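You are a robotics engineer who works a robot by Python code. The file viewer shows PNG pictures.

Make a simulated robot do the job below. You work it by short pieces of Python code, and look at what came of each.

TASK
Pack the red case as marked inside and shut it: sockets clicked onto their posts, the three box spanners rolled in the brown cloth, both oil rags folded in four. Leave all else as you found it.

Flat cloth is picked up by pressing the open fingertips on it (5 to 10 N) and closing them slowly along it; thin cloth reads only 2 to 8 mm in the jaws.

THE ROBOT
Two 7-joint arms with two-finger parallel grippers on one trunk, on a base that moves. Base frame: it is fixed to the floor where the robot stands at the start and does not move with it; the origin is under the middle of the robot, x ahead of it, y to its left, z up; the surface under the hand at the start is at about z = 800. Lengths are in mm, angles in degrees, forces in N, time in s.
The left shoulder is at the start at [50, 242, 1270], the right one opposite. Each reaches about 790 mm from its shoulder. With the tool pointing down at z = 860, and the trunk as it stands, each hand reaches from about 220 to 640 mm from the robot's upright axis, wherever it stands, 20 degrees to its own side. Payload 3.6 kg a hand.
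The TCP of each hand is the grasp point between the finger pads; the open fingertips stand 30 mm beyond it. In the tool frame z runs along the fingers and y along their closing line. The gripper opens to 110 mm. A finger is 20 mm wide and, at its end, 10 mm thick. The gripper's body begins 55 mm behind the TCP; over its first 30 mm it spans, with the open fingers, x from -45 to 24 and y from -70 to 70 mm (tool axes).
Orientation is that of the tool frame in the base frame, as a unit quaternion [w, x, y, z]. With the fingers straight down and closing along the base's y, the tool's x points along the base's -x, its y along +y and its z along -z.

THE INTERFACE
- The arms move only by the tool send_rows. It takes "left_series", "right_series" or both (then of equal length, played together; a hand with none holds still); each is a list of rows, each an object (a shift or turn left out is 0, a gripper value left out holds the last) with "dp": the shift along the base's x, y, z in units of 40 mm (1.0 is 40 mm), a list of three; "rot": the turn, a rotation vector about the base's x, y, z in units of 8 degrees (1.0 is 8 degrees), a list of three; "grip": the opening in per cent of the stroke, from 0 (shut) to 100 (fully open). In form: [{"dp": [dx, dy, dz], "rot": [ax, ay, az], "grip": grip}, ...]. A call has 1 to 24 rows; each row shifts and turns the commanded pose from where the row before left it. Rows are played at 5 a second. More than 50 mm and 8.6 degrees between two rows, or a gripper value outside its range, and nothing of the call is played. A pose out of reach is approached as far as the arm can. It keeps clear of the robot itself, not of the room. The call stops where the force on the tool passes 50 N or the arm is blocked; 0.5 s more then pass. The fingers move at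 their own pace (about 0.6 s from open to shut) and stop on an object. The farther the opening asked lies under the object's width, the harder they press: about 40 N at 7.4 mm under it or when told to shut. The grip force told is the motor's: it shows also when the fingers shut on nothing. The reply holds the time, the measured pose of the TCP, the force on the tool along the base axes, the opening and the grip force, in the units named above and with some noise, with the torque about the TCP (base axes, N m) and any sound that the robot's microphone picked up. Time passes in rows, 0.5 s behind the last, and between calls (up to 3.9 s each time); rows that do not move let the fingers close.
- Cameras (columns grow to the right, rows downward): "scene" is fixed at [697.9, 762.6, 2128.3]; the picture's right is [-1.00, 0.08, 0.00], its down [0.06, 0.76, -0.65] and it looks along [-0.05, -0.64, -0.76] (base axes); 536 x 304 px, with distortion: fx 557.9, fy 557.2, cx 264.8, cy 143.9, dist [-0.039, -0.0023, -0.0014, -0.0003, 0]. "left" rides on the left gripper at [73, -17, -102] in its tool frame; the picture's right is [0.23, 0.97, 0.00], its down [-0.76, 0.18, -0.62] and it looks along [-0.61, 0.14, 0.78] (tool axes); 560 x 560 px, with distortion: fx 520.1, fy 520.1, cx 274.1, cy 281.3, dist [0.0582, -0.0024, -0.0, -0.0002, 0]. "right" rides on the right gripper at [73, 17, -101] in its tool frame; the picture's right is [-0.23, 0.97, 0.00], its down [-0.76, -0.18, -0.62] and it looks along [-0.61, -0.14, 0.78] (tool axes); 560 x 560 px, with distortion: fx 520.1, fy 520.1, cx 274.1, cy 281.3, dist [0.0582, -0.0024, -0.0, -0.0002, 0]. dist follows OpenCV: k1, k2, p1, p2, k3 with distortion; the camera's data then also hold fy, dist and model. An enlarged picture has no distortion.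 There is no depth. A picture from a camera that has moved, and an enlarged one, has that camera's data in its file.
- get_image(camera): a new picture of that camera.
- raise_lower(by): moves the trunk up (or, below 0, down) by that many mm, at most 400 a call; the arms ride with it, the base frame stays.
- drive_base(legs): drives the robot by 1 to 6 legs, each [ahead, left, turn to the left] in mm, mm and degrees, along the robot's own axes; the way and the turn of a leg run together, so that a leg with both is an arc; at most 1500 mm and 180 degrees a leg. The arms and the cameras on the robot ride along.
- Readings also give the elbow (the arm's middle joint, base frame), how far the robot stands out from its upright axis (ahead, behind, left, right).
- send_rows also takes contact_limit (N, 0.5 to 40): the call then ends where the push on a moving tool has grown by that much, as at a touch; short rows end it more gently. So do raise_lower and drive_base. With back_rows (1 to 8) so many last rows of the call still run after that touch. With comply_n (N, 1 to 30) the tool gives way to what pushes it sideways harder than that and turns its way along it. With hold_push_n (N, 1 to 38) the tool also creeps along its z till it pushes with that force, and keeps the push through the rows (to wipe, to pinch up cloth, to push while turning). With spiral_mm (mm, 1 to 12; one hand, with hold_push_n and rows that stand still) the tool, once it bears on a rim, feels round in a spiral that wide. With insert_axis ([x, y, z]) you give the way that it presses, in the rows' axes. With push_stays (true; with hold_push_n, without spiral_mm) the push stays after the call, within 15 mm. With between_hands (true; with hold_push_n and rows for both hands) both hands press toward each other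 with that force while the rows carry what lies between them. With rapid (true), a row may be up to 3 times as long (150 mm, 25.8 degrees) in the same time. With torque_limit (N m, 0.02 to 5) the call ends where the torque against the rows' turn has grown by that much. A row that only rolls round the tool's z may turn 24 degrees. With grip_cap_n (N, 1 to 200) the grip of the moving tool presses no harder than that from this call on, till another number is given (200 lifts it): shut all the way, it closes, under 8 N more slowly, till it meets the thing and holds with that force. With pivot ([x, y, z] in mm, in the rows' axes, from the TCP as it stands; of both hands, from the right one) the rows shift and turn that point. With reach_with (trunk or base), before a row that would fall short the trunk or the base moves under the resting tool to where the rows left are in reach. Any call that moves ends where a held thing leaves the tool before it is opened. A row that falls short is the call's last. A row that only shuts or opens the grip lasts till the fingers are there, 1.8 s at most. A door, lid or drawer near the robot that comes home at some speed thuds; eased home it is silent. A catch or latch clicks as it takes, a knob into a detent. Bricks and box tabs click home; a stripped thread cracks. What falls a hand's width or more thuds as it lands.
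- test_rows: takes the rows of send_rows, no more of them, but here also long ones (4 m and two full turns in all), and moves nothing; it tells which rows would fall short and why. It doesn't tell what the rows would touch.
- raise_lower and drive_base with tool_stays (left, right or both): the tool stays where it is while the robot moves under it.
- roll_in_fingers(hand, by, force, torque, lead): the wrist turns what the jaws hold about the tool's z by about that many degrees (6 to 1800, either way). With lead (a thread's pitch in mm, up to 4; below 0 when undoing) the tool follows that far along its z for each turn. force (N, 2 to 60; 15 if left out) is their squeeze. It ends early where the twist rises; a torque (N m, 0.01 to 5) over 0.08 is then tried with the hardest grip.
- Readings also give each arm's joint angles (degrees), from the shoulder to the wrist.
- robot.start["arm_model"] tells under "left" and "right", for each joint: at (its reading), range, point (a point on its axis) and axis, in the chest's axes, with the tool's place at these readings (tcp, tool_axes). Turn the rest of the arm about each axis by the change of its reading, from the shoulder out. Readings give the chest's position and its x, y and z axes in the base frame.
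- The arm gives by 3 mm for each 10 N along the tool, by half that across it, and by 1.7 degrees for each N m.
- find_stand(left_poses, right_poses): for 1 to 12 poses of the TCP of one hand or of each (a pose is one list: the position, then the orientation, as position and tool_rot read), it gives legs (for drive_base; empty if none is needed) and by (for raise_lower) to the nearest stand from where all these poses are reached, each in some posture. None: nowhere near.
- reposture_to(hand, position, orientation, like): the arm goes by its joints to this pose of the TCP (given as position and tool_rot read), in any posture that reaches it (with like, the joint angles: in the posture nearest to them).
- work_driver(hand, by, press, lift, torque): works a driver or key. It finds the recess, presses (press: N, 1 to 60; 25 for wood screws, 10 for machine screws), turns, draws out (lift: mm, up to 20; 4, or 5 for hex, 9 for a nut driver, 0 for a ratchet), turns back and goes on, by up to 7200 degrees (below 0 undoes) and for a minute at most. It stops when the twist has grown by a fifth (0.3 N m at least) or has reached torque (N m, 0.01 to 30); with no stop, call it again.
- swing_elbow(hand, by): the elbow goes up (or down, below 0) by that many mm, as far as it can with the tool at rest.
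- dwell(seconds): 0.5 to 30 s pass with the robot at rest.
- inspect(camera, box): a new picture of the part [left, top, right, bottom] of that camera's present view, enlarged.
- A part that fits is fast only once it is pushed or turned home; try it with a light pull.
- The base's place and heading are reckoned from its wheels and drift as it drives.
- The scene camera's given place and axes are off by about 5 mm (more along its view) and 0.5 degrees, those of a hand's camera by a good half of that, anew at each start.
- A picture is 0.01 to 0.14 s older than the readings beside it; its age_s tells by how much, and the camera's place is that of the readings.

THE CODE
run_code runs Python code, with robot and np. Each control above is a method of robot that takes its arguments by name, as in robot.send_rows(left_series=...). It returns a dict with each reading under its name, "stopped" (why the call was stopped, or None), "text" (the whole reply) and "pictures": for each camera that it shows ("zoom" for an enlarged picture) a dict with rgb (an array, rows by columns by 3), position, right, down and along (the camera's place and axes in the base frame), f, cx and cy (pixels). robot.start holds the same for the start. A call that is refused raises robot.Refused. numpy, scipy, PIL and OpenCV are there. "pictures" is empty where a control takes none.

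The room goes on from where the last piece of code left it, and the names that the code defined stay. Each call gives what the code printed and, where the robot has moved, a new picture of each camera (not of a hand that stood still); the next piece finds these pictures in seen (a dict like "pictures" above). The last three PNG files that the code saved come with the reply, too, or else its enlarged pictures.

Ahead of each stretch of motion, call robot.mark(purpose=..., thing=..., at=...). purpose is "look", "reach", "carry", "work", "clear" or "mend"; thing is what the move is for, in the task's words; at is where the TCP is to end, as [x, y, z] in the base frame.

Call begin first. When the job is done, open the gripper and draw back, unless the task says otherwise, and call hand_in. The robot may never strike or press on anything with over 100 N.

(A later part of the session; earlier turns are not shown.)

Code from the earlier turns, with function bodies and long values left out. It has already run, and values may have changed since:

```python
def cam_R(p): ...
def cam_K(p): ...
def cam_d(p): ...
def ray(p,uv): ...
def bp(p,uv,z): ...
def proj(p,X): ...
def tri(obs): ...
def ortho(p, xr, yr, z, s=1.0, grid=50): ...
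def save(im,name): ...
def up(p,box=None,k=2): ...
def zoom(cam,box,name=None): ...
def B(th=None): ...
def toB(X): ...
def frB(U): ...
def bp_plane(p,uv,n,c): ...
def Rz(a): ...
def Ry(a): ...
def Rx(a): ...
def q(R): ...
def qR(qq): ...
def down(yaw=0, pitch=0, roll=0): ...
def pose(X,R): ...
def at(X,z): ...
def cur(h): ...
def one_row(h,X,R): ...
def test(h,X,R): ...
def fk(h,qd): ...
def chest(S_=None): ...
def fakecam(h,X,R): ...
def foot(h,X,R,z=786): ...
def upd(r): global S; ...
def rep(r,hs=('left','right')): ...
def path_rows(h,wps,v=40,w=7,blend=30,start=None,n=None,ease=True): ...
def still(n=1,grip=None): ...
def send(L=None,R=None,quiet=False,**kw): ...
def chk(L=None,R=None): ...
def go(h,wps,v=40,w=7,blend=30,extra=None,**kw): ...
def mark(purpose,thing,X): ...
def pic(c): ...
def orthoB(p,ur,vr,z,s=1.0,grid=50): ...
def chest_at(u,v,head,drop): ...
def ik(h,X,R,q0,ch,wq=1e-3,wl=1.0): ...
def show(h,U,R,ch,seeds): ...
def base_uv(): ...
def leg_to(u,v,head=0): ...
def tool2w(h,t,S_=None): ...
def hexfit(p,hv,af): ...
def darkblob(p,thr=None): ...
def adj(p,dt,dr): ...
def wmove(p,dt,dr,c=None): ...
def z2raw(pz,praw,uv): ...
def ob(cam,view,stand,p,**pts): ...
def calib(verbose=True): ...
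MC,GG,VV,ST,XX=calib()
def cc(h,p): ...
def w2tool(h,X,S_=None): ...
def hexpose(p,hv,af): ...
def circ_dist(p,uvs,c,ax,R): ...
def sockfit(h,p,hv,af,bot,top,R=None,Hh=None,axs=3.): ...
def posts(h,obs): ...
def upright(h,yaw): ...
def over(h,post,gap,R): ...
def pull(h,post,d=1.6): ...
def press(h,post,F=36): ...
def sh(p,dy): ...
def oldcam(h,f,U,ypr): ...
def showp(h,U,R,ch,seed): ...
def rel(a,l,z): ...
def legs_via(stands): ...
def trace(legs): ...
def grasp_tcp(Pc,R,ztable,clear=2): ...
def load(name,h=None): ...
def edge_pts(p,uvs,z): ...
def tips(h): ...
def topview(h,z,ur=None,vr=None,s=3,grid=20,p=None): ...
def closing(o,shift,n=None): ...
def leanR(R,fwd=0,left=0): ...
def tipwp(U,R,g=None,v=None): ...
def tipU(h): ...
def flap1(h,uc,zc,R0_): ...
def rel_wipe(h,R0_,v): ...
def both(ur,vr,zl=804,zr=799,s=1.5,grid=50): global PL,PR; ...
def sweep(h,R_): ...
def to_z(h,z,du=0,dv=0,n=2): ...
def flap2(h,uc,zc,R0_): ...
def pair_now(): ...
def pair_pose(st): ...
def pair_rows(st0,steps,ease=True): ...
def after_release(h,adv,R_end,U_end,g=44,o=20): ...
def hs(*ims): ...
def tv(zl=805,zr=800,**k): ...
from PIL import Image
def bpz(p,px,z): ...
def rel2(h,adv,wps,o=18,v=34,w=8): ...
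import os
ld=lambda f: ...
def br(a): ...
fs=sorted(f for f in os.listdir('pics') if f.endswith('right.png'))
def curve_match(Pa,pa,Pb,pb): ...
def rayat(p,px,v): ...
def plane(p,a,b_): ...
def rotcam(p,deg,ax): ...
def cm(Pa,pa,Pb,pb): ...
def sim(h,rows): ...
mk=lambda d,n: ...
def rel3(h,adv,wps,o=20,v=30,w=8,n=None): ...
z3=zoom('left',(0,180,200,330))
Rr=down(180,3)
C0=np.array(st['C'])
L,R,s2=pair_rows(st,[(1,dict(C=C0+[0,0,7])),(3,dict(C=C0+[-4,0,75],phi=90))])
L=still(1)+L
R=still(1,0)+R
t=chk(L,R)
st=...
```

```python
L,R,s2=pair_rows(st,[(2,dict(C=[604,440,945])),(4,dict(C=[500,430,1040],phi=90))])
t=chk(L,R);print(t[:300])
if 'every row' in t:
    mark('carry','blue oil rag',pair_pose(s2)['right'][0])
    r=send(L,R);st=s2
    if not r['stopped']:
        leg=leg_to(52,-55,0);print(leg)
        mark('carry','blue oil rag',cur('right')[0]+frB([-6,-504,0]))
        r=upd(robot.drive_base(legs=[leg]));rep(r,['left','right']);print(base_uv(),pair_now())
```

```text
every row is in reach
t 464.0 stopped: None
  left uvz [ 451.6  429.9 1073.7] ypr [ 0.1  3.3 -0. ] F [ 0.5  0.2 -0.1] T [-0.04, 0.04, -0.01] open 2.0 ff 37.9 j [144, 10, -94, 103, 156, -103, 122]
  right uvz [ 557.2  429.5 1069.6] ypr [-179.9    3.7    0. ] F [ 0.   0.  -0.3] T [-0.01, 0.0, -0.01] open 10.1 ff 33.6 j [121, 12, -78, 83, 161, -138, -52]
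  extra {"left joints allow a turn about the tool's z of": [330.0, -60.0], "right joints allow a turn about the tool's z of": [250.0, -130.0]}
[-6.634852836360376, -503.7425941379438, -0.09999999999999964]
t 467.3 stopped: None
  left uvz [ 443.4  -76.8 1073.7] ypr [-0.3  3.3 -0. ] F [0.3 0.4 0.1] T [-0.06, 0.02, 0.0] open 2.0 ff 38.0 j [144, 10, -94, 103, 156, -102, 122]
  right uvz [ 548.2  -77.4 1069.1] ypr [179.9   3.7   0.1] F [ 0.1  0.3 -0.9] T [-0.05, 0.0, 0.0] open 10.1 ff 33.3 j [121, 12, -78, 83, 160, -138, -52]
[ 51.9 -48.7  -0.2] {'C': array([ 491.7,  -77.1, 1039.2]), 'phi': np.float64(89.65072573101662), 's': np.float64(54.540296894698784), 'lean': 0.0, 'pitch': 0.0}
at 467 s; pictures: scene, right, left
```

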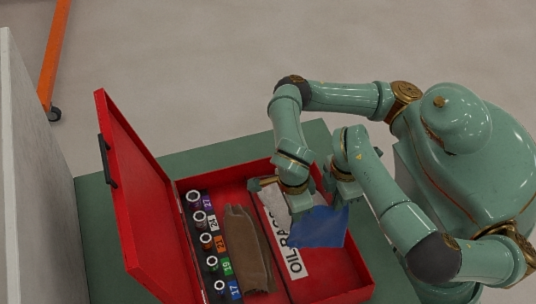

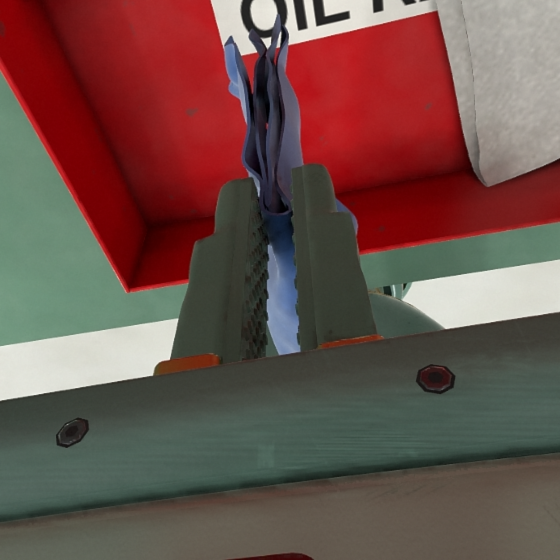

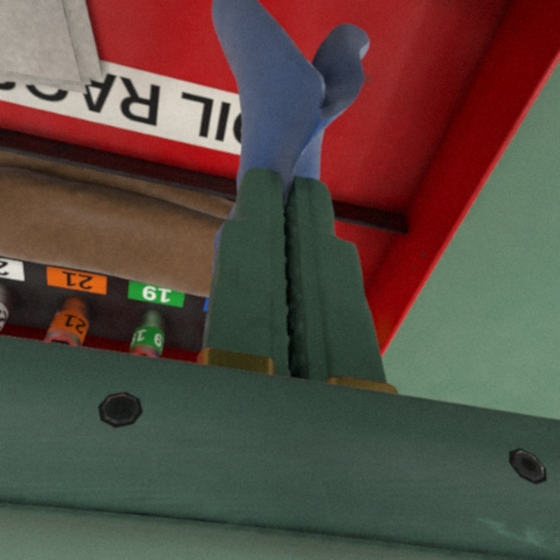

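```python
PR=cc('right',pic('right'));PL=cc('left',pic('left'))
print('R rim corner',bpz(PR,(128,291),882),'front rim',bpz(PR,(555,220),882),'left rim',bpz(PR,(2,70),882),'floor corner',bpz(PR,(147,228),800))
print('R white',bpz(PR,(487,186),802),bpz(PR,(466,140),802),bpz(PR,(437,5),802))
print('L divider end',bpz(PL,(408,232),832),bpz(PL,(5,147),832),'left rim',bpz(PL,(385,355),886),bpz(PL,(558,70),886),'white',bpz(PL,(104,82),806),bpz(PL,(87,2),806))
for z_ in (900,915,930): print(z_,'L',bpz(PL,(215,3),z_+4),bpz(PL,(366,40),z_+4),'R',bpz(PR,(230,38),z_),bpz(PR,(252,30),z_),bpz(PR,(283,17),z_),bpz(PR,(357,225),z_))
z=zoom('scene',(240,150,380,290));Image.fromarray(z['rgb']).save('a.png')
```

```text
R rim corner [391.9  69.  882. ] front rim [ 384.  -238.2  882. ] left rim [559.2  66.4 882. ] floor corner [390.3  68.7 800. ]
R white [ 365.  -219.5  802. ] [ 411.4 -201.9  802. ] [ 512.4 -181.2  802. ]
L divider end [585.  59. 832.] [ 578.9 -245.2  832. ] left rim [673.1  64.1 886. ] [434.2  69.6 886. ] white [ 528.1 -184.2  806. ] [ 479.8 -193.9  806. ]
900 L [ 435.5 -110.3  904. ] [435.6 -37.4 904. ] R [553.4 -59.4 900. ] [554.4 -70.9 900. ] [556.6 -86.7 900. ] [ 426. -107.  900.]
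915 L [ 431.5 -109.5  919. ] [431.5 -40.7 919. ] R [557.8 -61.4 915. ] [558.8 -72.2 915. ] [560.8 -87.2 915. ] [ 437.4 -106.3  915. ]
930 L [ 427.4 -108.7  934. ] [427.5 -44.  934. ] R [562.2 -63.4 930. ] [563.1 -73.6 930. ] [565.  -87.7 930. ] [ 448.8 -105.7  930. ]
at 470 s; pictures: a.png
```

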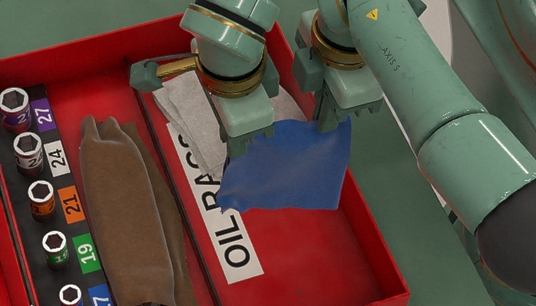

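```python
st=dict(C=np.array([491.7,-77.1,1039.2]),phi=89.7,s=54.5,lean=0,pitch=3.5)
L,R,s2=pair_rows(st,[(4,dict(C=[496,-166,955],phi=90,lean=6)),(1,dict(C=[496,-166,936],lean=9)),(2,dict(C=[496,-130,920],lean=12)),(2,dict(C=[496,-85,902])),(3,dict(C=[496,-32,860],lean=10)),(3,dict(C=[496,9,819],lean=4))])
t=chk(L,R);print(t[:300],len(L))
if 'every row' in t:
    mark('carry','blue oil rag',pair_pose(s2)['right'][0])
    r=send(L,R);st=s2
z=zoom('scene',(240,160,380,300));Image.fromarray(z['rgb']).save('a.png')
```

```text
every row is in reach 16
t 473.4 stopped: None
  left uvz [447.9  10.5 853.5] ypr [ 0.4  3.7 -4.1] F [1.1 0.3 0.6] T [-0.05, -0.03, -0.01] open 2.0 ff 37.5 j [118, 26, -111, 128, 109, -80, 125]
  right uvz [552.5  10.6 849.2] ypr [179.9   3.6   3.7] F [-0.8 -0.1 -0.8] T [-0.01, 0.03, 0.0] open 9.8 ff 33.1 j [93, -3, -82, 75, 122, -125, -60]
  extra {"left joints allow a turn about the tool's z of": [330.0, -50.0], "right joints allow a turn about the tool's z of": [270.0, -130.0]}
at 473 s; pictures: scene, right, left, a.png
```

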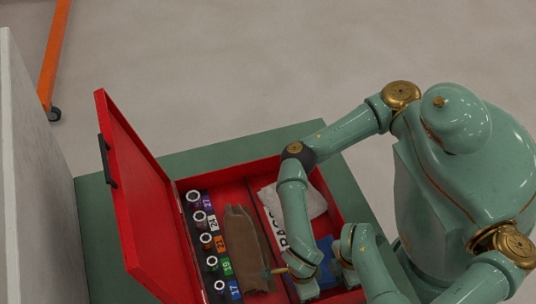

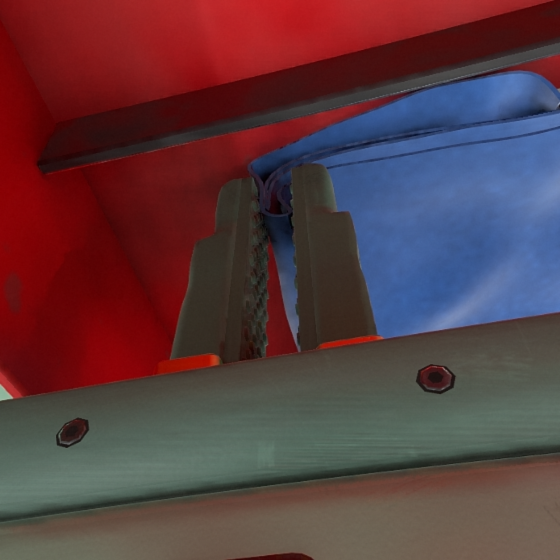

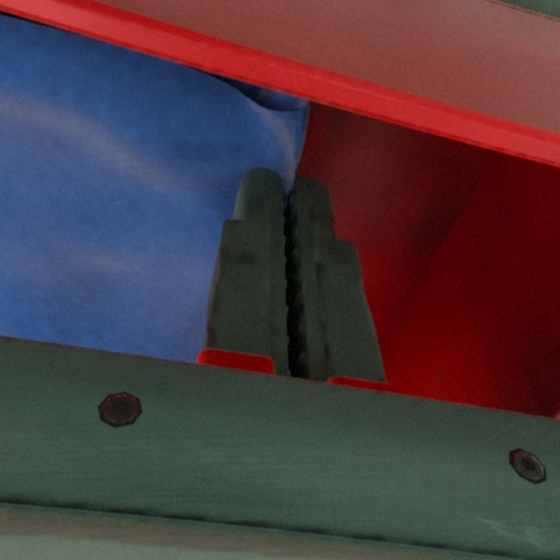

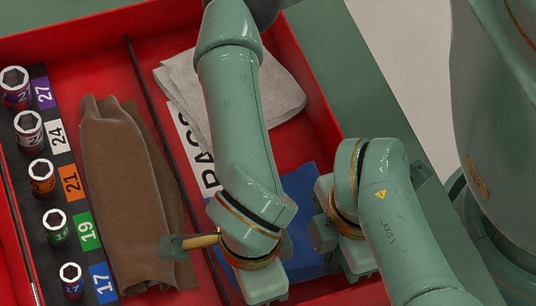

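```python
z=zoom('scene',(70,120,150,200),'h1');z2=zoom('scene',(60,70,220,300),'h2')
print(z['rgb'].shape,z2['rgb'].shape)
from PIL import Image as I_
save(np.array(I_.fromarray(br(z['rgb'])).resize((z['rgb'].shape[1]*2,z['rgb'].shape[0]*2),I_.BICUBIC)),'a.png')
save(np.array(I_.fromarray(br(z2['rgb'])).resize((z2['rgb'].shape[1]*2,z2['rgb'].shape[0]*2),I_.BICUBIC)),'b.png')
print(toB(z['position']),z['f'],MC.keys())
```

```text
(306, 536, 3) (306, 536, 3)
[ 854.6  581.6 2128.3] 2120.3 dict_keys(['left', 'right', 'scene'])
at 473 s; pictures: a.png, b.png
```

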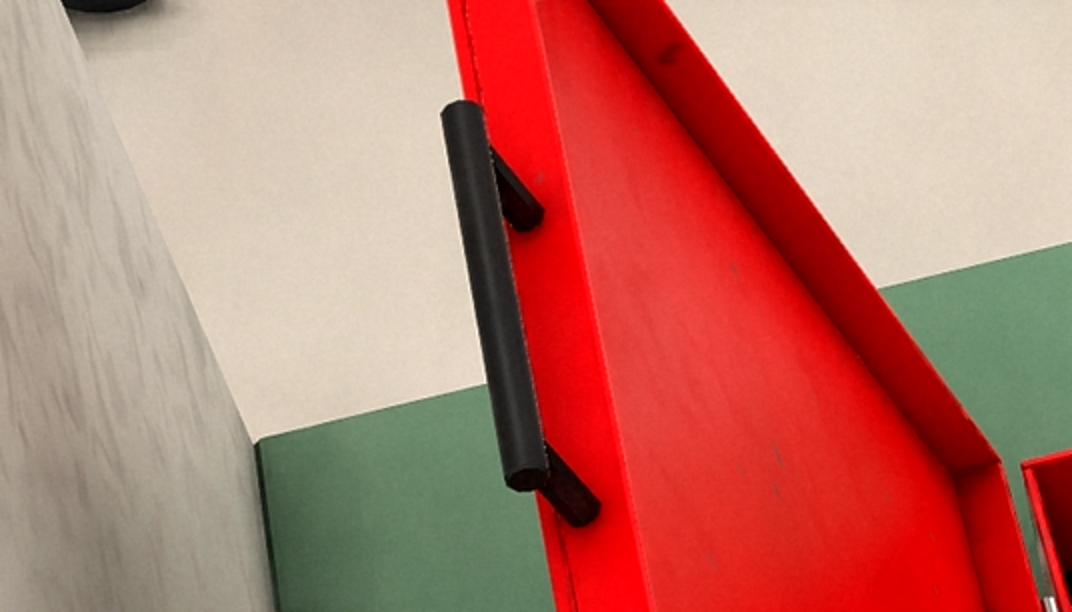

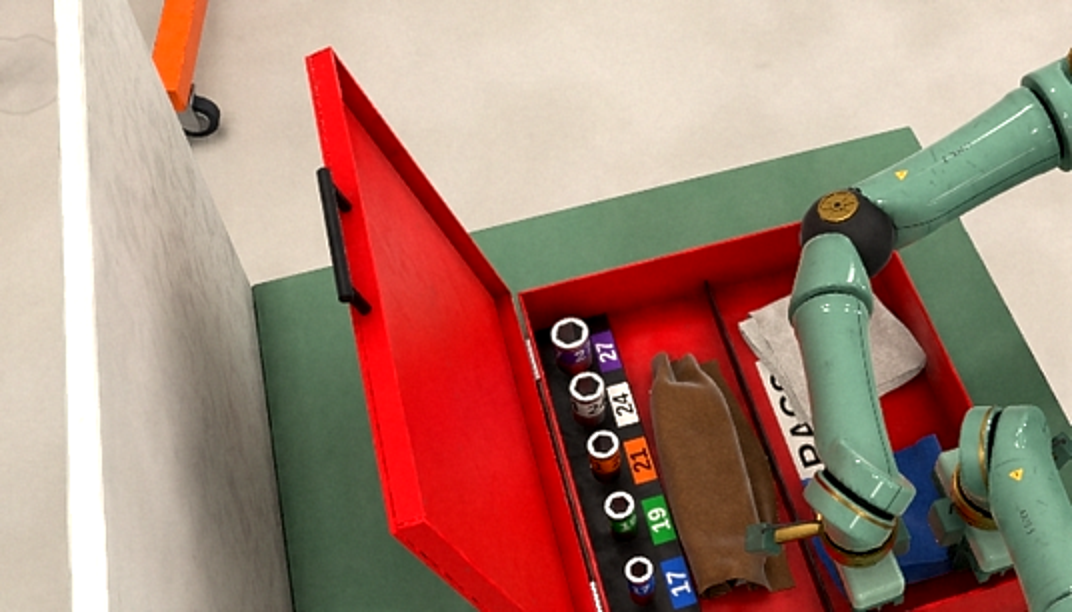

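```python
Z1=cc('scene',z);Z2=cc('scene',z2)
def atv(p,px,v):
    d=toB(ray(p,px)[0]);o=toB(p['position']);return (o+d*(v-o[1])/d[1])
h=lambda a:((a[0]-.5)/2,(a[1]-.5)/2)
for nm,px,v in (('lid R outer',(307,57),-372),('lid R inner',(331,47),-372),('lid L outer',(391,533),85),('lid L inner',(424,521),85),('case back R top',(519,294),-372),('lid R inner low',(513,291),-372),('case front R top',(803,219),-372)):
    print(nm,atv(Z2,h(px),v).round(1))
# bar ends and post feet: pairs at equal u,z, symmetric about v=-143.5
from scipy.optimize import minimize_scalar
for nm,a,b_ in (('bar',(461,110),(526,478)),('post feet',(526,216),(582,512))):
    f=lambda w:np.linalg.norm((atv(Z1,h(a),-143.5-w)-atv(Z1,h(b_),-143.5+w))[[0,2]])
    w=minimize_scalar(f,bounds=(20,120),method='bounded').x;print(nm,w,atv(Z1,h(a),-143.5-w).round(1),atv(Z1,h(b_),-143.5+w).round(1))
print('bar width',np.linalg.norm(atv(Z1,h((503,470)),-80)-atv(Z1,h((546,463)),-80)))
print(bpz(Z2,h((519,294)),882),bpz(Z2,h((707,284)),828))
```

```text
lid R outer [ 935.6 -372.  1273.4]
lid R inner [ 914.7 -372.  1278.5]
lid L outer [ 939.2   85.  1276.4]
lid L inner [ 917.6   85.  1279.4]
case back R top [ 806.2 -372.   889.4]
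lid R inner low [ 811.6 -372.   896.9]
case front R top [ 491.6 -372.   891.6]
bar 61.553441476170065 [ 935.7 -205.1 1310.7] [ 936.6  -81.9 1310.7]
post feet 50.091039703398444 [ 927.7 -193.6 1278.2] [ 928.2  -93.4 1278.3]
bar width 9.934306098306996
[ 805.9 -377.7  882. ] [ 604.2 -367.   828. ]
at 473 s; pictures: none, as the robot has not moved
```

```python
def rel4(h,adv,wps,o,v=30,w=8):
    t0=tipU(h);Rn=cur(h)[1];adv=np.array(adv,float)
    return [{'dp':[float(a) for a in frB(adv*.1+[0,0,0])/40],'grip':o/1.1}]+path_rows(h,[tipwp(t0+adv+[0,0,2],Rn,o,5),tipwp(t0+adv*.6+[0,0,90],Rn,o,28)]+wps,blend=10,start=(cur(h)[0]+frB(adv*.1),Rn),v=v,w=w)
L=rel4('left',[0,9,0],[tipwp([440,10,985],down(-12,4),30)],18)
R=rel4('right',[0,9,0],[tipwp([560,-40,985],down(160,4),30)],22)
t=chk(L,R);print(t[:300],len(L),len(R))
if 'every row' in t:
    mark('clear','blue oil rag',tipwp([560,-40,985],down(160,4))[0])
    r=send(L,R)
    both((370,610),(-230,90),zl=810,zr=806,s=1.7)
    z=zoom('scene',(240,160,380,300));Image.fromarray(z['rgb']).save('b.png')
```

```text
every row is in reach 10 10
t 476.0 stopped: None
  left uvz [ 436.9   10.6 1015.4] ypr [-12.3   3.7   0.3] F [-0.   0.4  0.2] T [-0.06, -0.01, -0.01] open 30.0 ff 0.0 j [140, 26, -99, 123, 145, -95, 109]
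  right uvz [ 561.6  -41.2 1015.1] ypr [159.9   4.1   0.2] F [ 0.3  0.  -0.2] T [-0.01, 0.03, 0.0] open 30.0 ff 0.1 j [116, 8, -82, 80, 148, -127, -40]
  extra {"left joints allow a turn about the tool's z of": [320.0, -90.0], "right joints allow a turn about the tool's z of": [240.0, -160.0]}
at 476 s; pictures: scene, right, left, a.png, b.png
```

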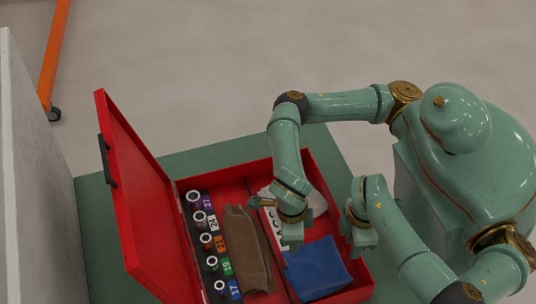

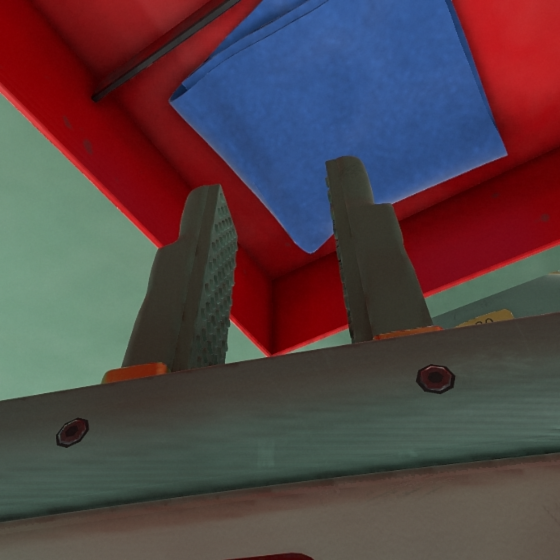

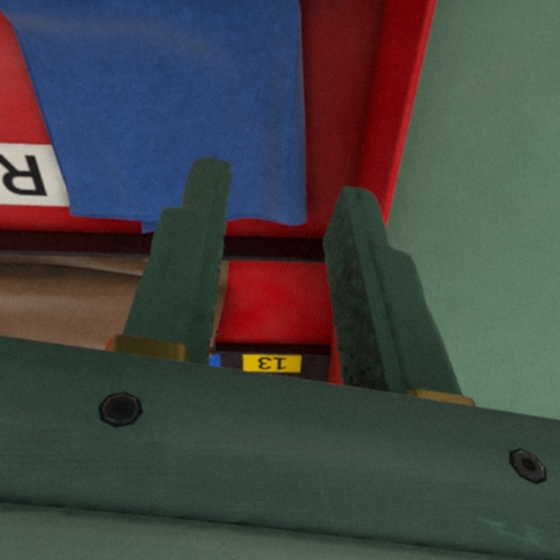

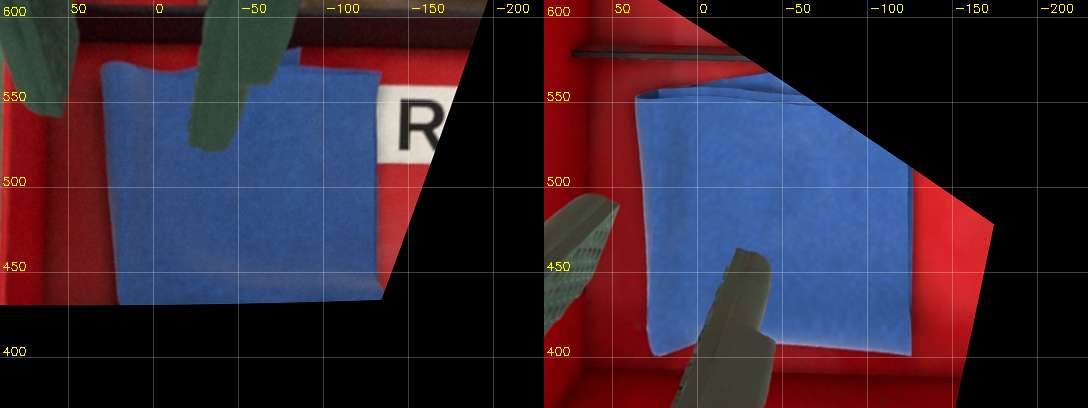

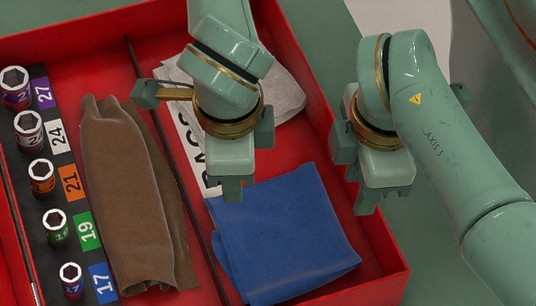

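```python
z=zoom('scene',(268,238,318,306));z2=zoom('left',(40,170,200,270));z3=zoom('right',(160,0,340,120))
up=lambda a,k=2:np.array(I_.fromarray(a).resize((a.shape[1]*k,a.shape[0]*k),I_.BICUBIC))
save(up(br(z['rgb'])),'a.png');save(hs(br(z2['rgb']),br(z3['rgb'])),'b.png')
fs=sorted(f for f in os.listdir('pics') if f.endswith('right.png'));print(fs[-5:])
save(up(br(ld(fs[-3])[20:260,240:560]),3),'c.png')
```

```text
Traceback (most recent call last):
  File "code200", line 1, in <module>
    z=zoom('scene',(268,238,318,306));z2=zoom('left',(40,170,200,270));z3=zoom('right',(160,0,340,120))
  File "code3", line 3, in zoom
    r=robot.inspect(camera=cam,box=[int(b) for b in box]); p=r['pictures']['zoom']
Refused: 306 is not a number from 0 to 304
at 476 s; pictures: none, as the robot has not moved
```

```python
z=zoom('scene',(268,238,318,304));z2=zoom('left',(40,170,200,270));z3=zoom('right',(160,0,340,120))
up=lambda a,k=2:np.array(I_.fromarray(a).resize((a.shape[1]*k,a.shape[0]*k),I_.BICUBIC))
save(up(br(z['rgb'])),'a.png');save(hs(br(z2['rgb']),br(z3['rgb'])),'b.png')
fs=sorted(f for f in os.listdir('pics') if f.endswith('right.png'));print(fs[-5:])
save(up(br(ld(fs[-3])[20:260,240:560]),3),'c.png')
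```

```text
['626_right.png', '627_right.png', '633_right.png', '638_right.png', '641_right.png']
at 476 s; pictures: a.png, b.png, c.png
```

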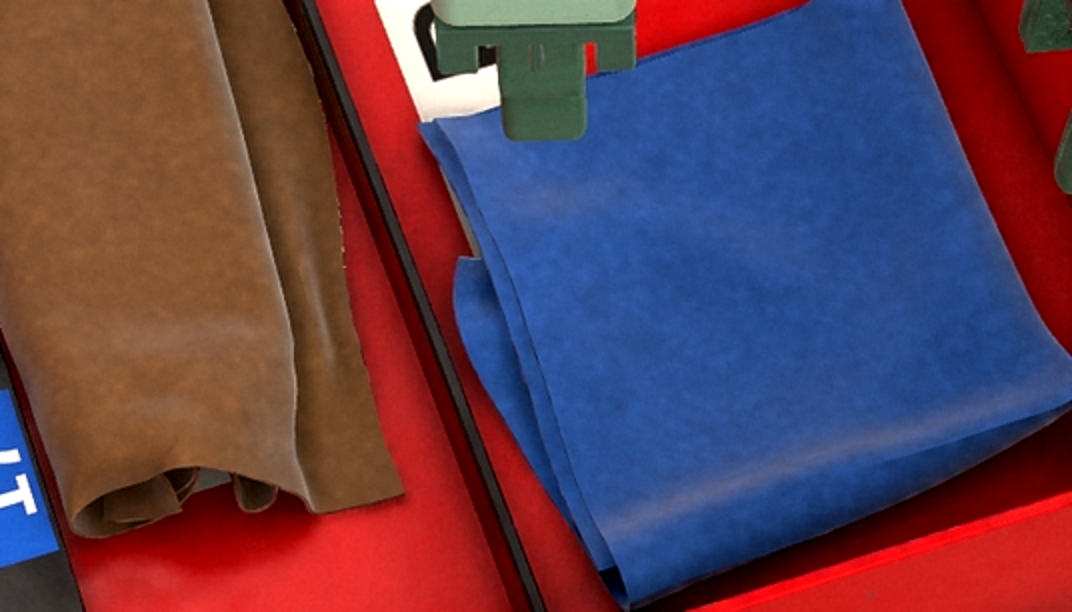

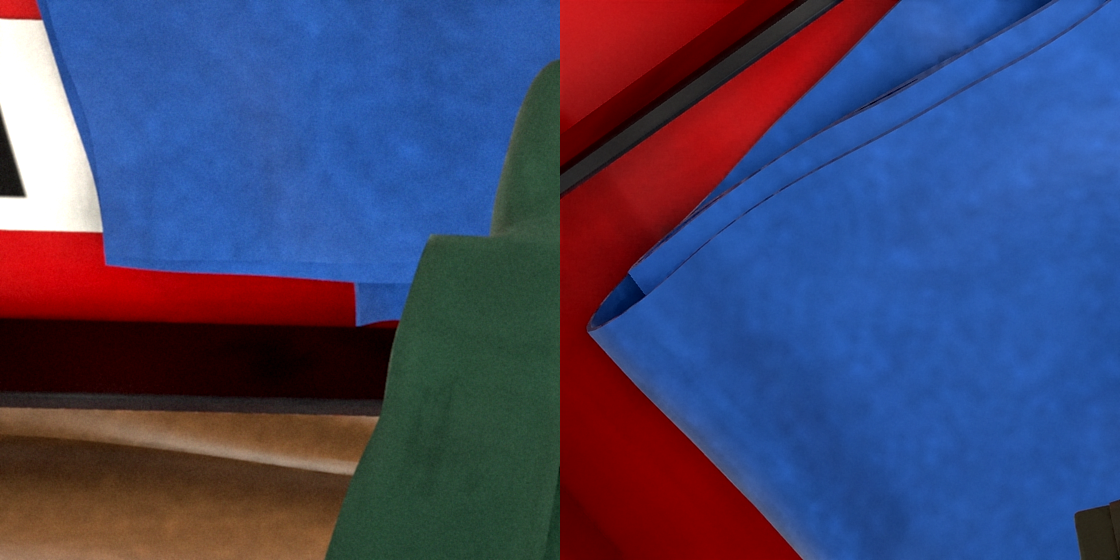

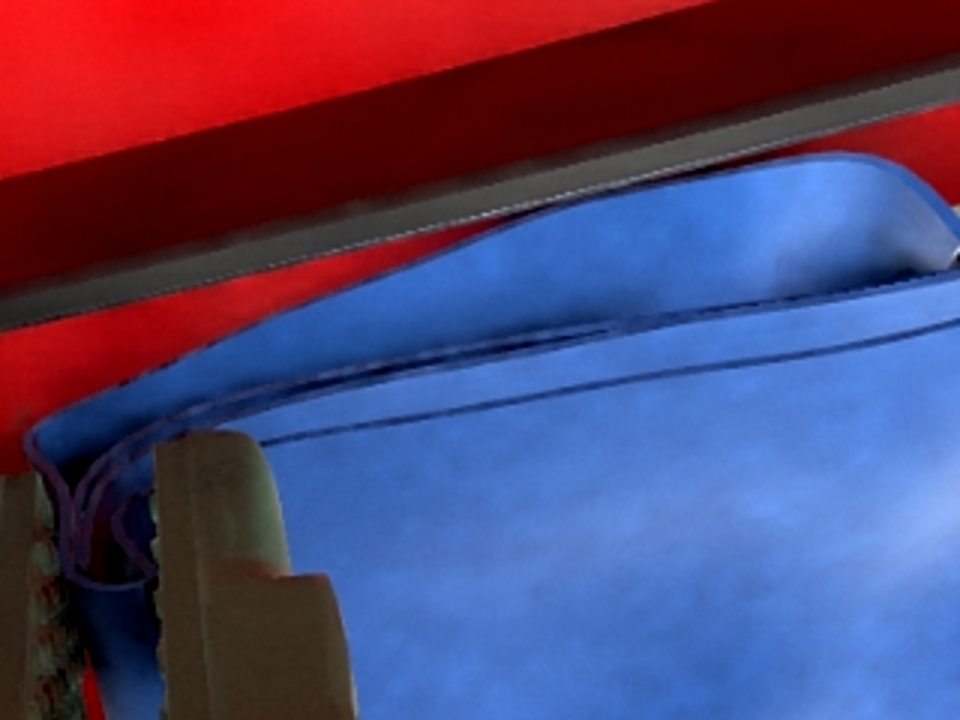

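```python
vb=base_uv()[1]
Rr=down(90,0)
L=path_rows('left',[(frB([450,vb+260,1040]),down(-40,8),30)],v=30)
R=path_rows('right',[tipwp([520,-100,930],down(112,2),84),tipwp([487,-124,860],Rr,84),tipwp([487,-124,815],Rr,84,16)],v=25,w=8,blend=20)
t=chk(L,R);print(t[:300],len(L),len(R))
if 'every row' in t:
    mark('mend','blue oil rag',tipwp([487,-124,815],Rr)[0])
    r=send(L,R)
    save(topview('right',803),'a.png')
```

```text
every row is in reach 8 14
t 479.2 stopped: None
  left uvz [ 450.8  211.4 1039.2] ypr [-39.8   8.3  -0.2] F [0.1 0.1 0. ] T [-0.03, 0.0, 0.01] open 30.0 ff 0.1 j [138, 69, -94, 130, 153, -117, 63]
  right uvz [ 487.4 -123.9  844.4] ypr [90.1 -0.5  0.2] F [ 0.3 -0.1 -0.3] T [0.0, 0.03, 0.01] open 83.5 ff 0.1 j [109, 26, -103, 116, 117, -94, 28]
  extra {"left joints allow a turn about the tool's z of": [250.0, -120.0], "right joints allow a turn about the tool's z of": [180.0, -230.0]}
at 479 s; pictures: scene, right, left, a.png
```

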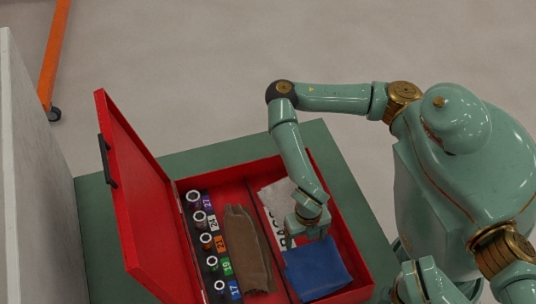

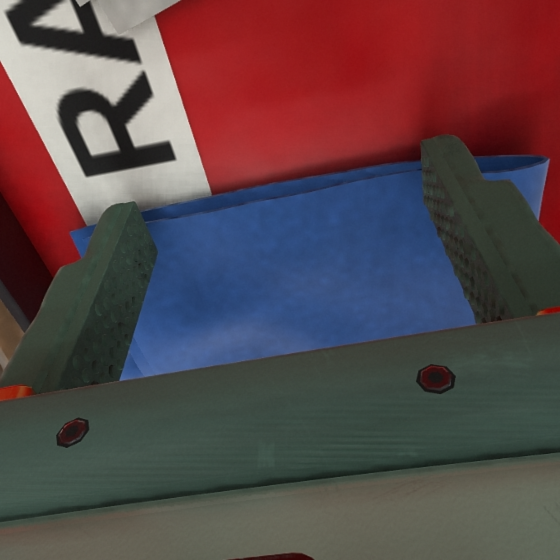

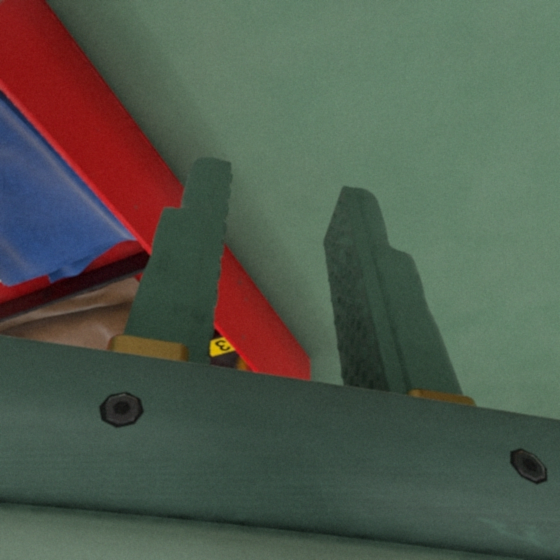

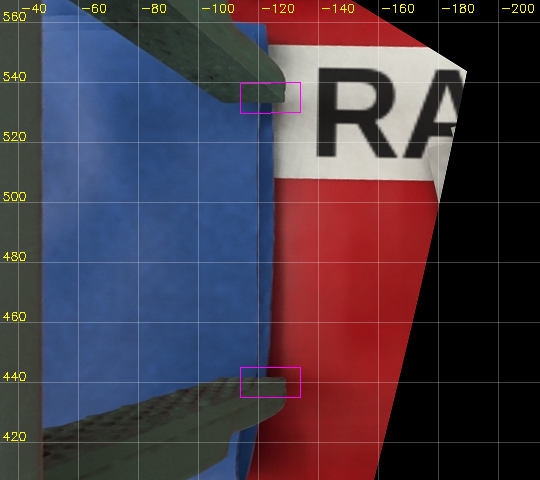

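```python
mark('mend','blue oil rag',cur('right')[0]+frB([0,28,-13]))
r=send(None,mk([0,4,-9],1)+still(4)+mk([0,24,0],5)+still(1),hold_push_n=2.5)
z=zoom('scene',(268,228,368,304));save(up(br(z['rgb'])),'b.png')
z=zoom('left',(0,170,160,330));save(br(z['rgb']),'a.png')
```

```text
t 481.6 stopped: None
  right uvz [487.6 -95.3 836. ] ypr [90.1 -0.5  0.2] F [ 0.2 -0.4  1.2] T [-0.02, 0.04, 0.01] open 83.5 ff 0.1 j [108, 20, -103, 112, 117, -94, 29]
  extra {"right joints allow a turn about the tool's z of": [180.0, -230.0]}
at 482 s; pictures: scene, right, b.png, a.png
```

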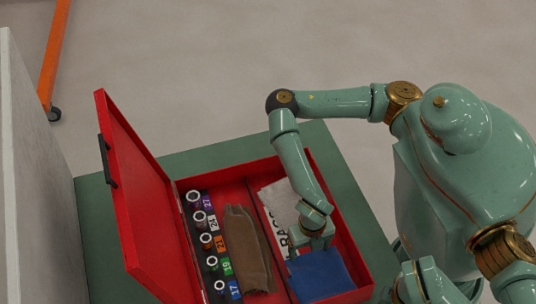

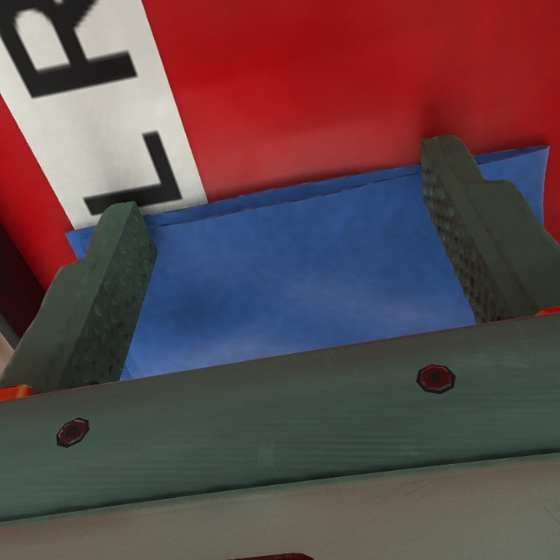

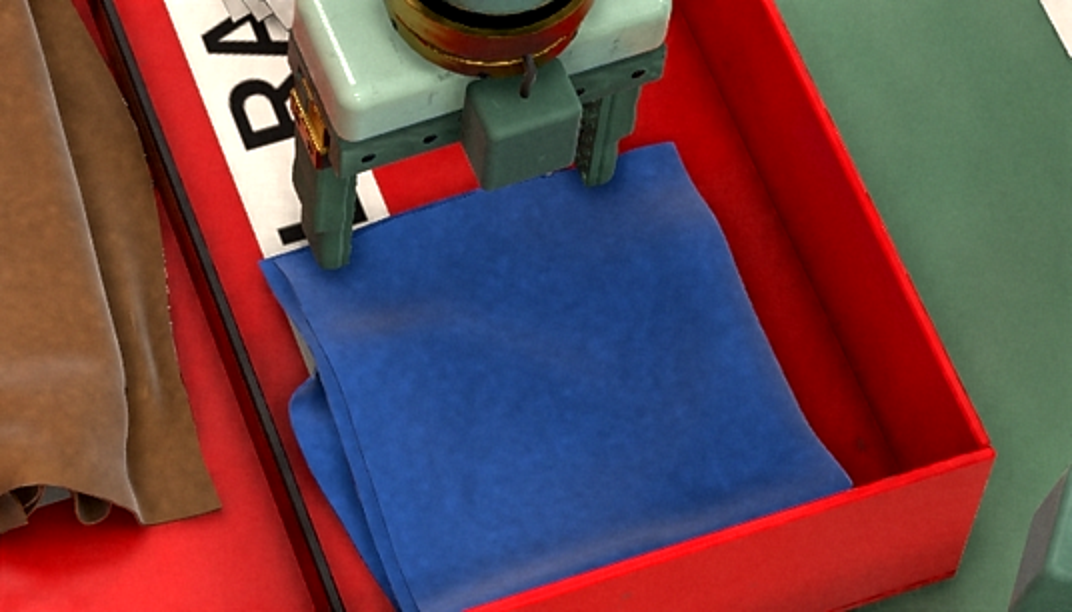

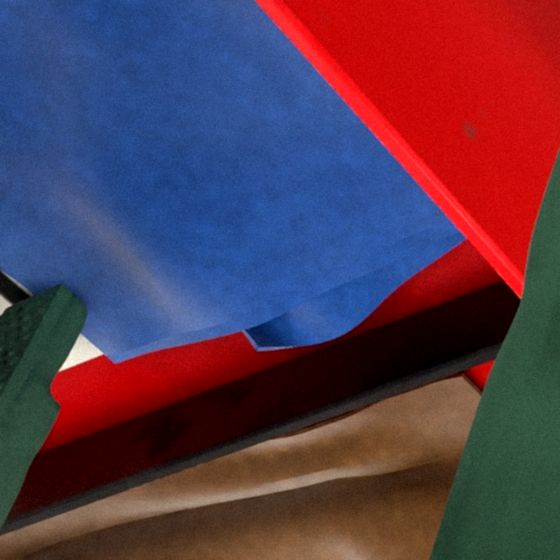

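```python
mark('mend','blue oil rag',cur('right')[0]+frB([0,-40,0]))
r=send(None,still(1)+mk([0,-40,0],6),hold_push_n=2.5)
st3=dict(C=np.array([489,-130,845.]),phi=90,s=55,lean=0,pitch=3.5);Pp=pair_pose(st3)
t0=tipU('right')
R=path_rows('right',[tipwp(t0+[0,0,50],down(90,0),84),tipwp([535,-132,900],down(135,2),34),(Pp['right'][0],Pp['right'][1],34)],v=25,w=8,blend=20)
L=still(3)+path_rows('left',[tipwp([440,-60,950],down(-10,4),34),tipwp([440,-128,900],down(0,3.5),34),(Pp['left'][0],Pp['left'][1],34)],v=32,w=8,blend=25)
t=chk(L,R);print(t[:300],len(L),len(R))
print(np.linalg.norm(sim('left',L)[:min(len(L),len(R))]-sim('right',R)[:min(len(L),len(R))],axis=1).round())
```

```text
t 483.4 stopped: None
  right uvz [ 486.9 -135.4  835.9] ypr [90.2 -0.3  0.2] F [-0.3  0.9  1.6] T [0.0, -0.01, 0.01] open 83.5 ff 0.0 j [108, 28, -104, 117, 116, -94, 27]
  extra {"right joints allow a turn about the tool's z of": [180.0, -230.0]}
every row is in reach 17 15
[395. 384. 377. 358. 325. 293. 262. 234. 208. 185. 166. 151. 137. 125. 115.]
at 483 s; pictures: scene, right
```

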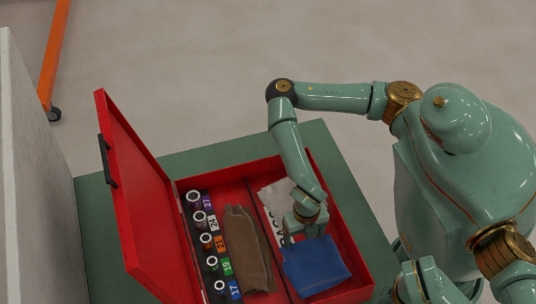

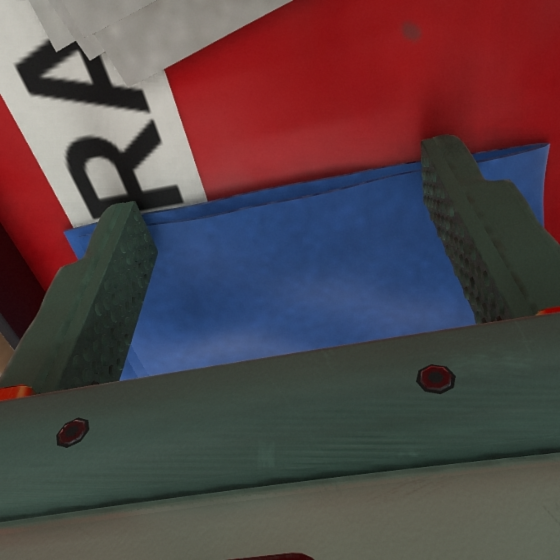

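```python
z=zoom('scene',(268,228,368,304));save(up(br(z['rgb'])),'b.png')
mark('mend','blue oil rag',Pp['right'][0])
r=send(L,R)
tv(808,804)
```

```text
t 487.3 stopped: None
  left uvz [ 439.7 -130.8  879.2] ypr [0.2 3.3 0.3] F [ 0.2  0.5 -0.1] T [-0.07, 0.01, -0.01] open 33.9 ff 0.0 j [125, -4, -108, 104, 126, -80, 127]
  right uvz [ 545.8 -130.2  874.1] ypr [179.6   3.7  -0.1] F [ 0.2 -0.1  0. ] T [0.01, 0.03, 0.0] open 33.9 ff 0.1 j [98, 25, -84, 101, 127, -117, -65]
  extra {"left joints allow a turn about the tool's z of": [340.0, -80.0], "right joints allow a turn about the tool's z of": [280.0, -130.0]}
at 487 s; pictures: scene, right, left, b.png, a.png
```

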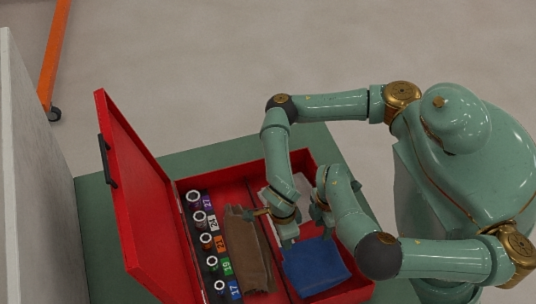

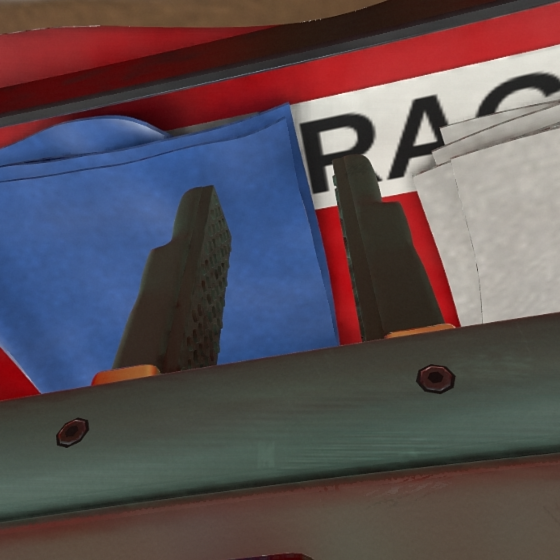

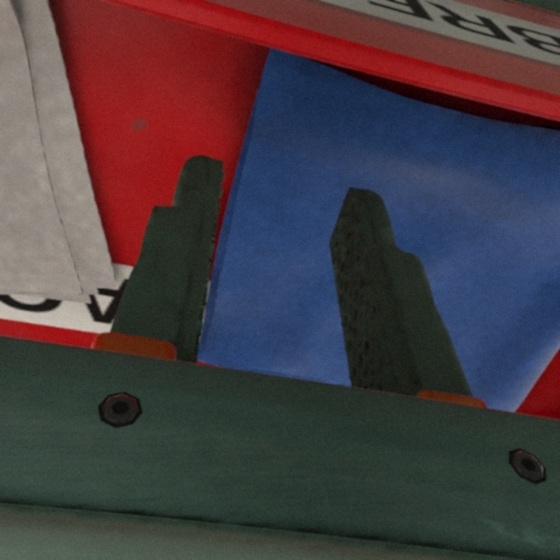

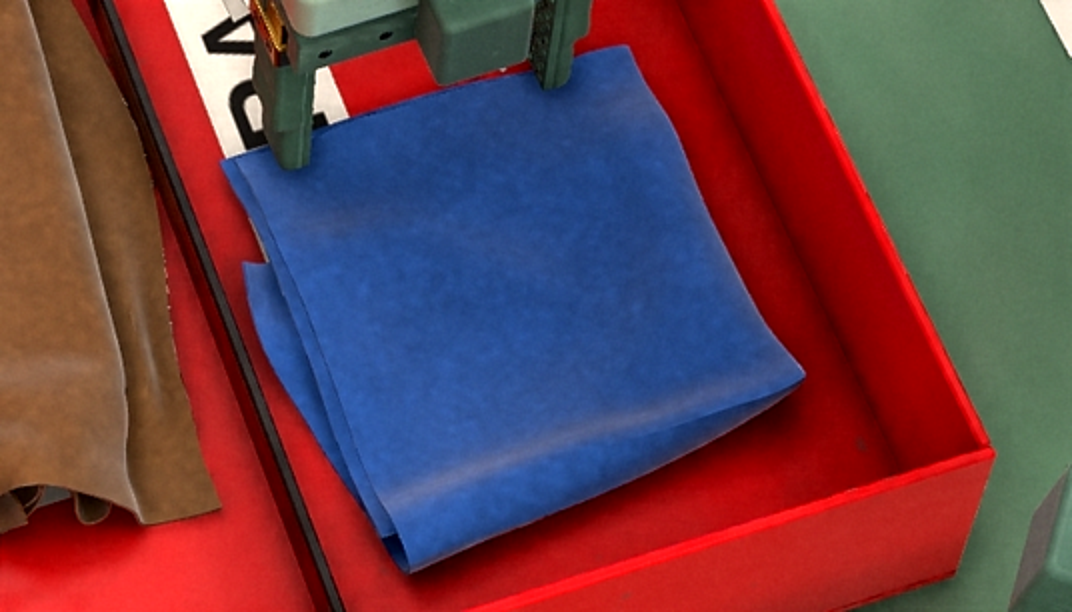

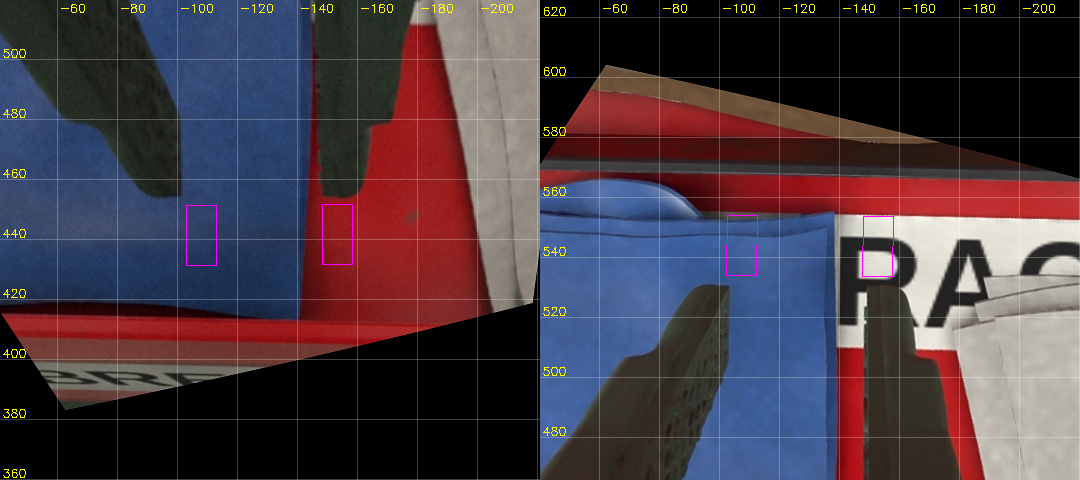

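```python
Rl=cur('left')[1];Rr=cur('right')[1]
L=path_rows('left',[tipwp([435,-134.5,813],down(0,3.5),30)],v=14)
R=path_rows('right',[tipwp([541,-131.5,809],down(180,3.5),30)],v=14,n=len(L))
t=chk(L,R);print(t[:300],len(L),len(R))
if 'every row' in t:
    mark('mend','blue oil rag',tipwp([541,-131.5,802],down(180,3.5))[0])
    r=send(L,R,quiet=True)
    if not r['stopped']:
        rows=still(4)+closing(30,[0,0,0],6)
        r=send(rows,rows,hold_push_n=6)
        print(tipU('left'),tipU('right'))
        z=zoom('right',(130,90,400,330));z2=zoom('left',(150,60,420,300));save(hs(br(z['rgb']),br(z2['rgb'])),'a.png')
```

```text
every row is in reach 4 4
t 496.6 stopped: None
  left uvz [ 433.1 -134.5  844.9] ypr [-0.2  3.8  0. ] F [0.1 0.5 6.5] T [0.01, -0.02, 0.01] open 6.2 ff 13.7 j [122, -6, -111, 104, 119, -77, 129]
  right uvz [ 542.3 -131.   836.8] ypr [-179.9    3.2   -0. ] F [-0.5 -0.9  6. ] T [-0.01, 0.01, 0.0] open 7.0 ff 12.3 j [93, 25, -84, 102, 120, -115, -67]
  extra {'left_mean force': [0.11, 0.3, 6.48], 'right_mean force': [-0.07, -0.63, 5.83], "left joints allow a turn about the tool's z of": [340.0, -70.0], "right joints allow a turn about the tool's z of": [280.0, -130.0]}
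[ 435.1 -134.5  815. ] [ 540.6 -131.   806.8]
at 497 s; pictures: scene, right, left, a.png
```

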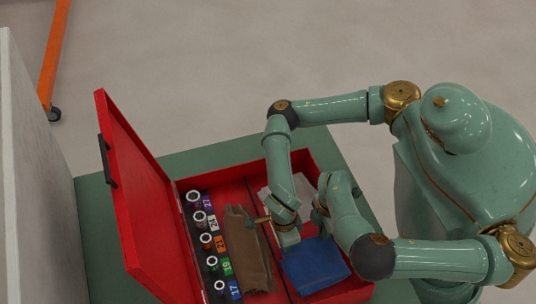

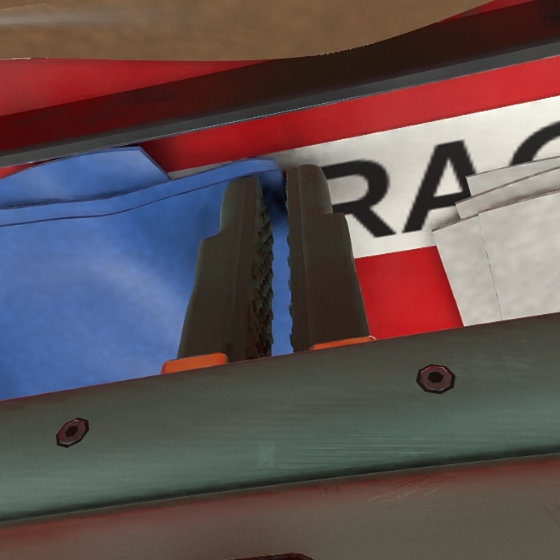

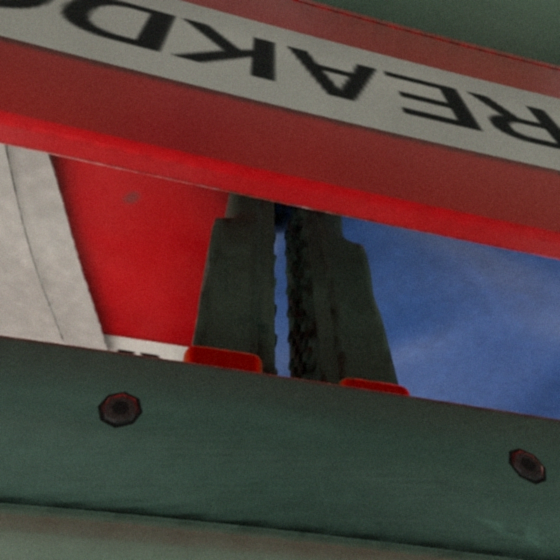

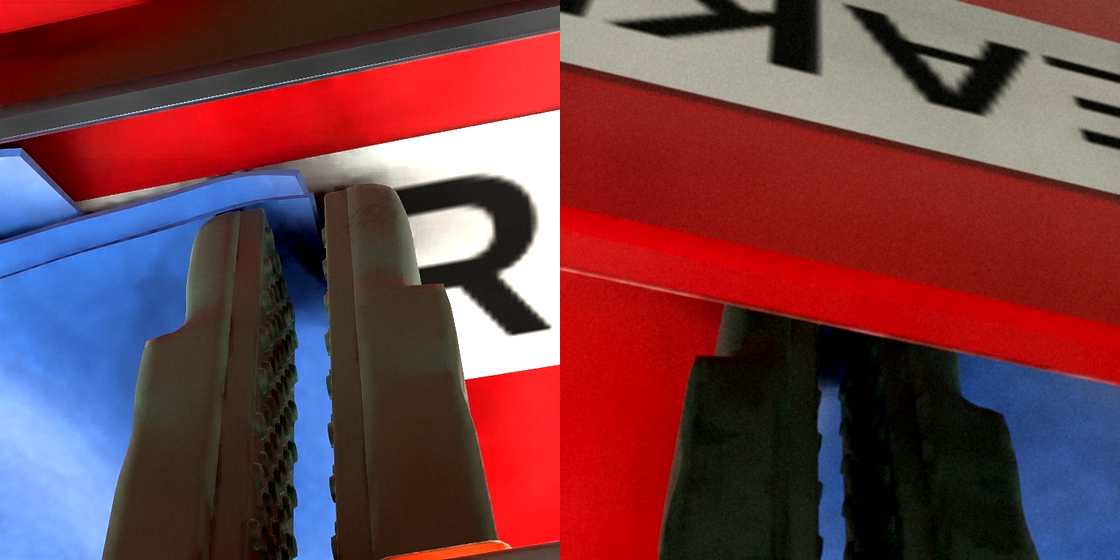

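```python
mark('mend','blue oil rag',cur('right')[0]+frB([0,3,22]))
rows=still(1,0)+mk([0,3,22],3)
r=send(rows,rows)
z=zoom('scene',(268,228,368,304));save(up(br(z['rgb'])),'b.png')
```

```text
t 498.0 stopped: None
  left uvz [ 433.2 -131.4  864.9] ypr [-0.2  3.8  0. ] F [ 0.2  0.3 -0.2] T [-0.07, 0.0, 0.0] open 2.3 ff 40.1 j [124, -5, -110, 106, 122, -78, 128]
  right uvz [ 542.4 -128.5  855.2] ypr [-179.7    3.3   -0.1] F [-0.   0.3 -0.3] T [-0.07, -0.02, 0.01] open 2.0 ff 40.0 j [96, 25, -84, 102, 124, -116, -66]
  extra {"left joints allow a turn about the tool's z of": [340.0, -80.0], "right joints allow a turn about the tool's z of": [280.0, -130.0]}
at 498 s; pictures: scene, right, left, b.png
```

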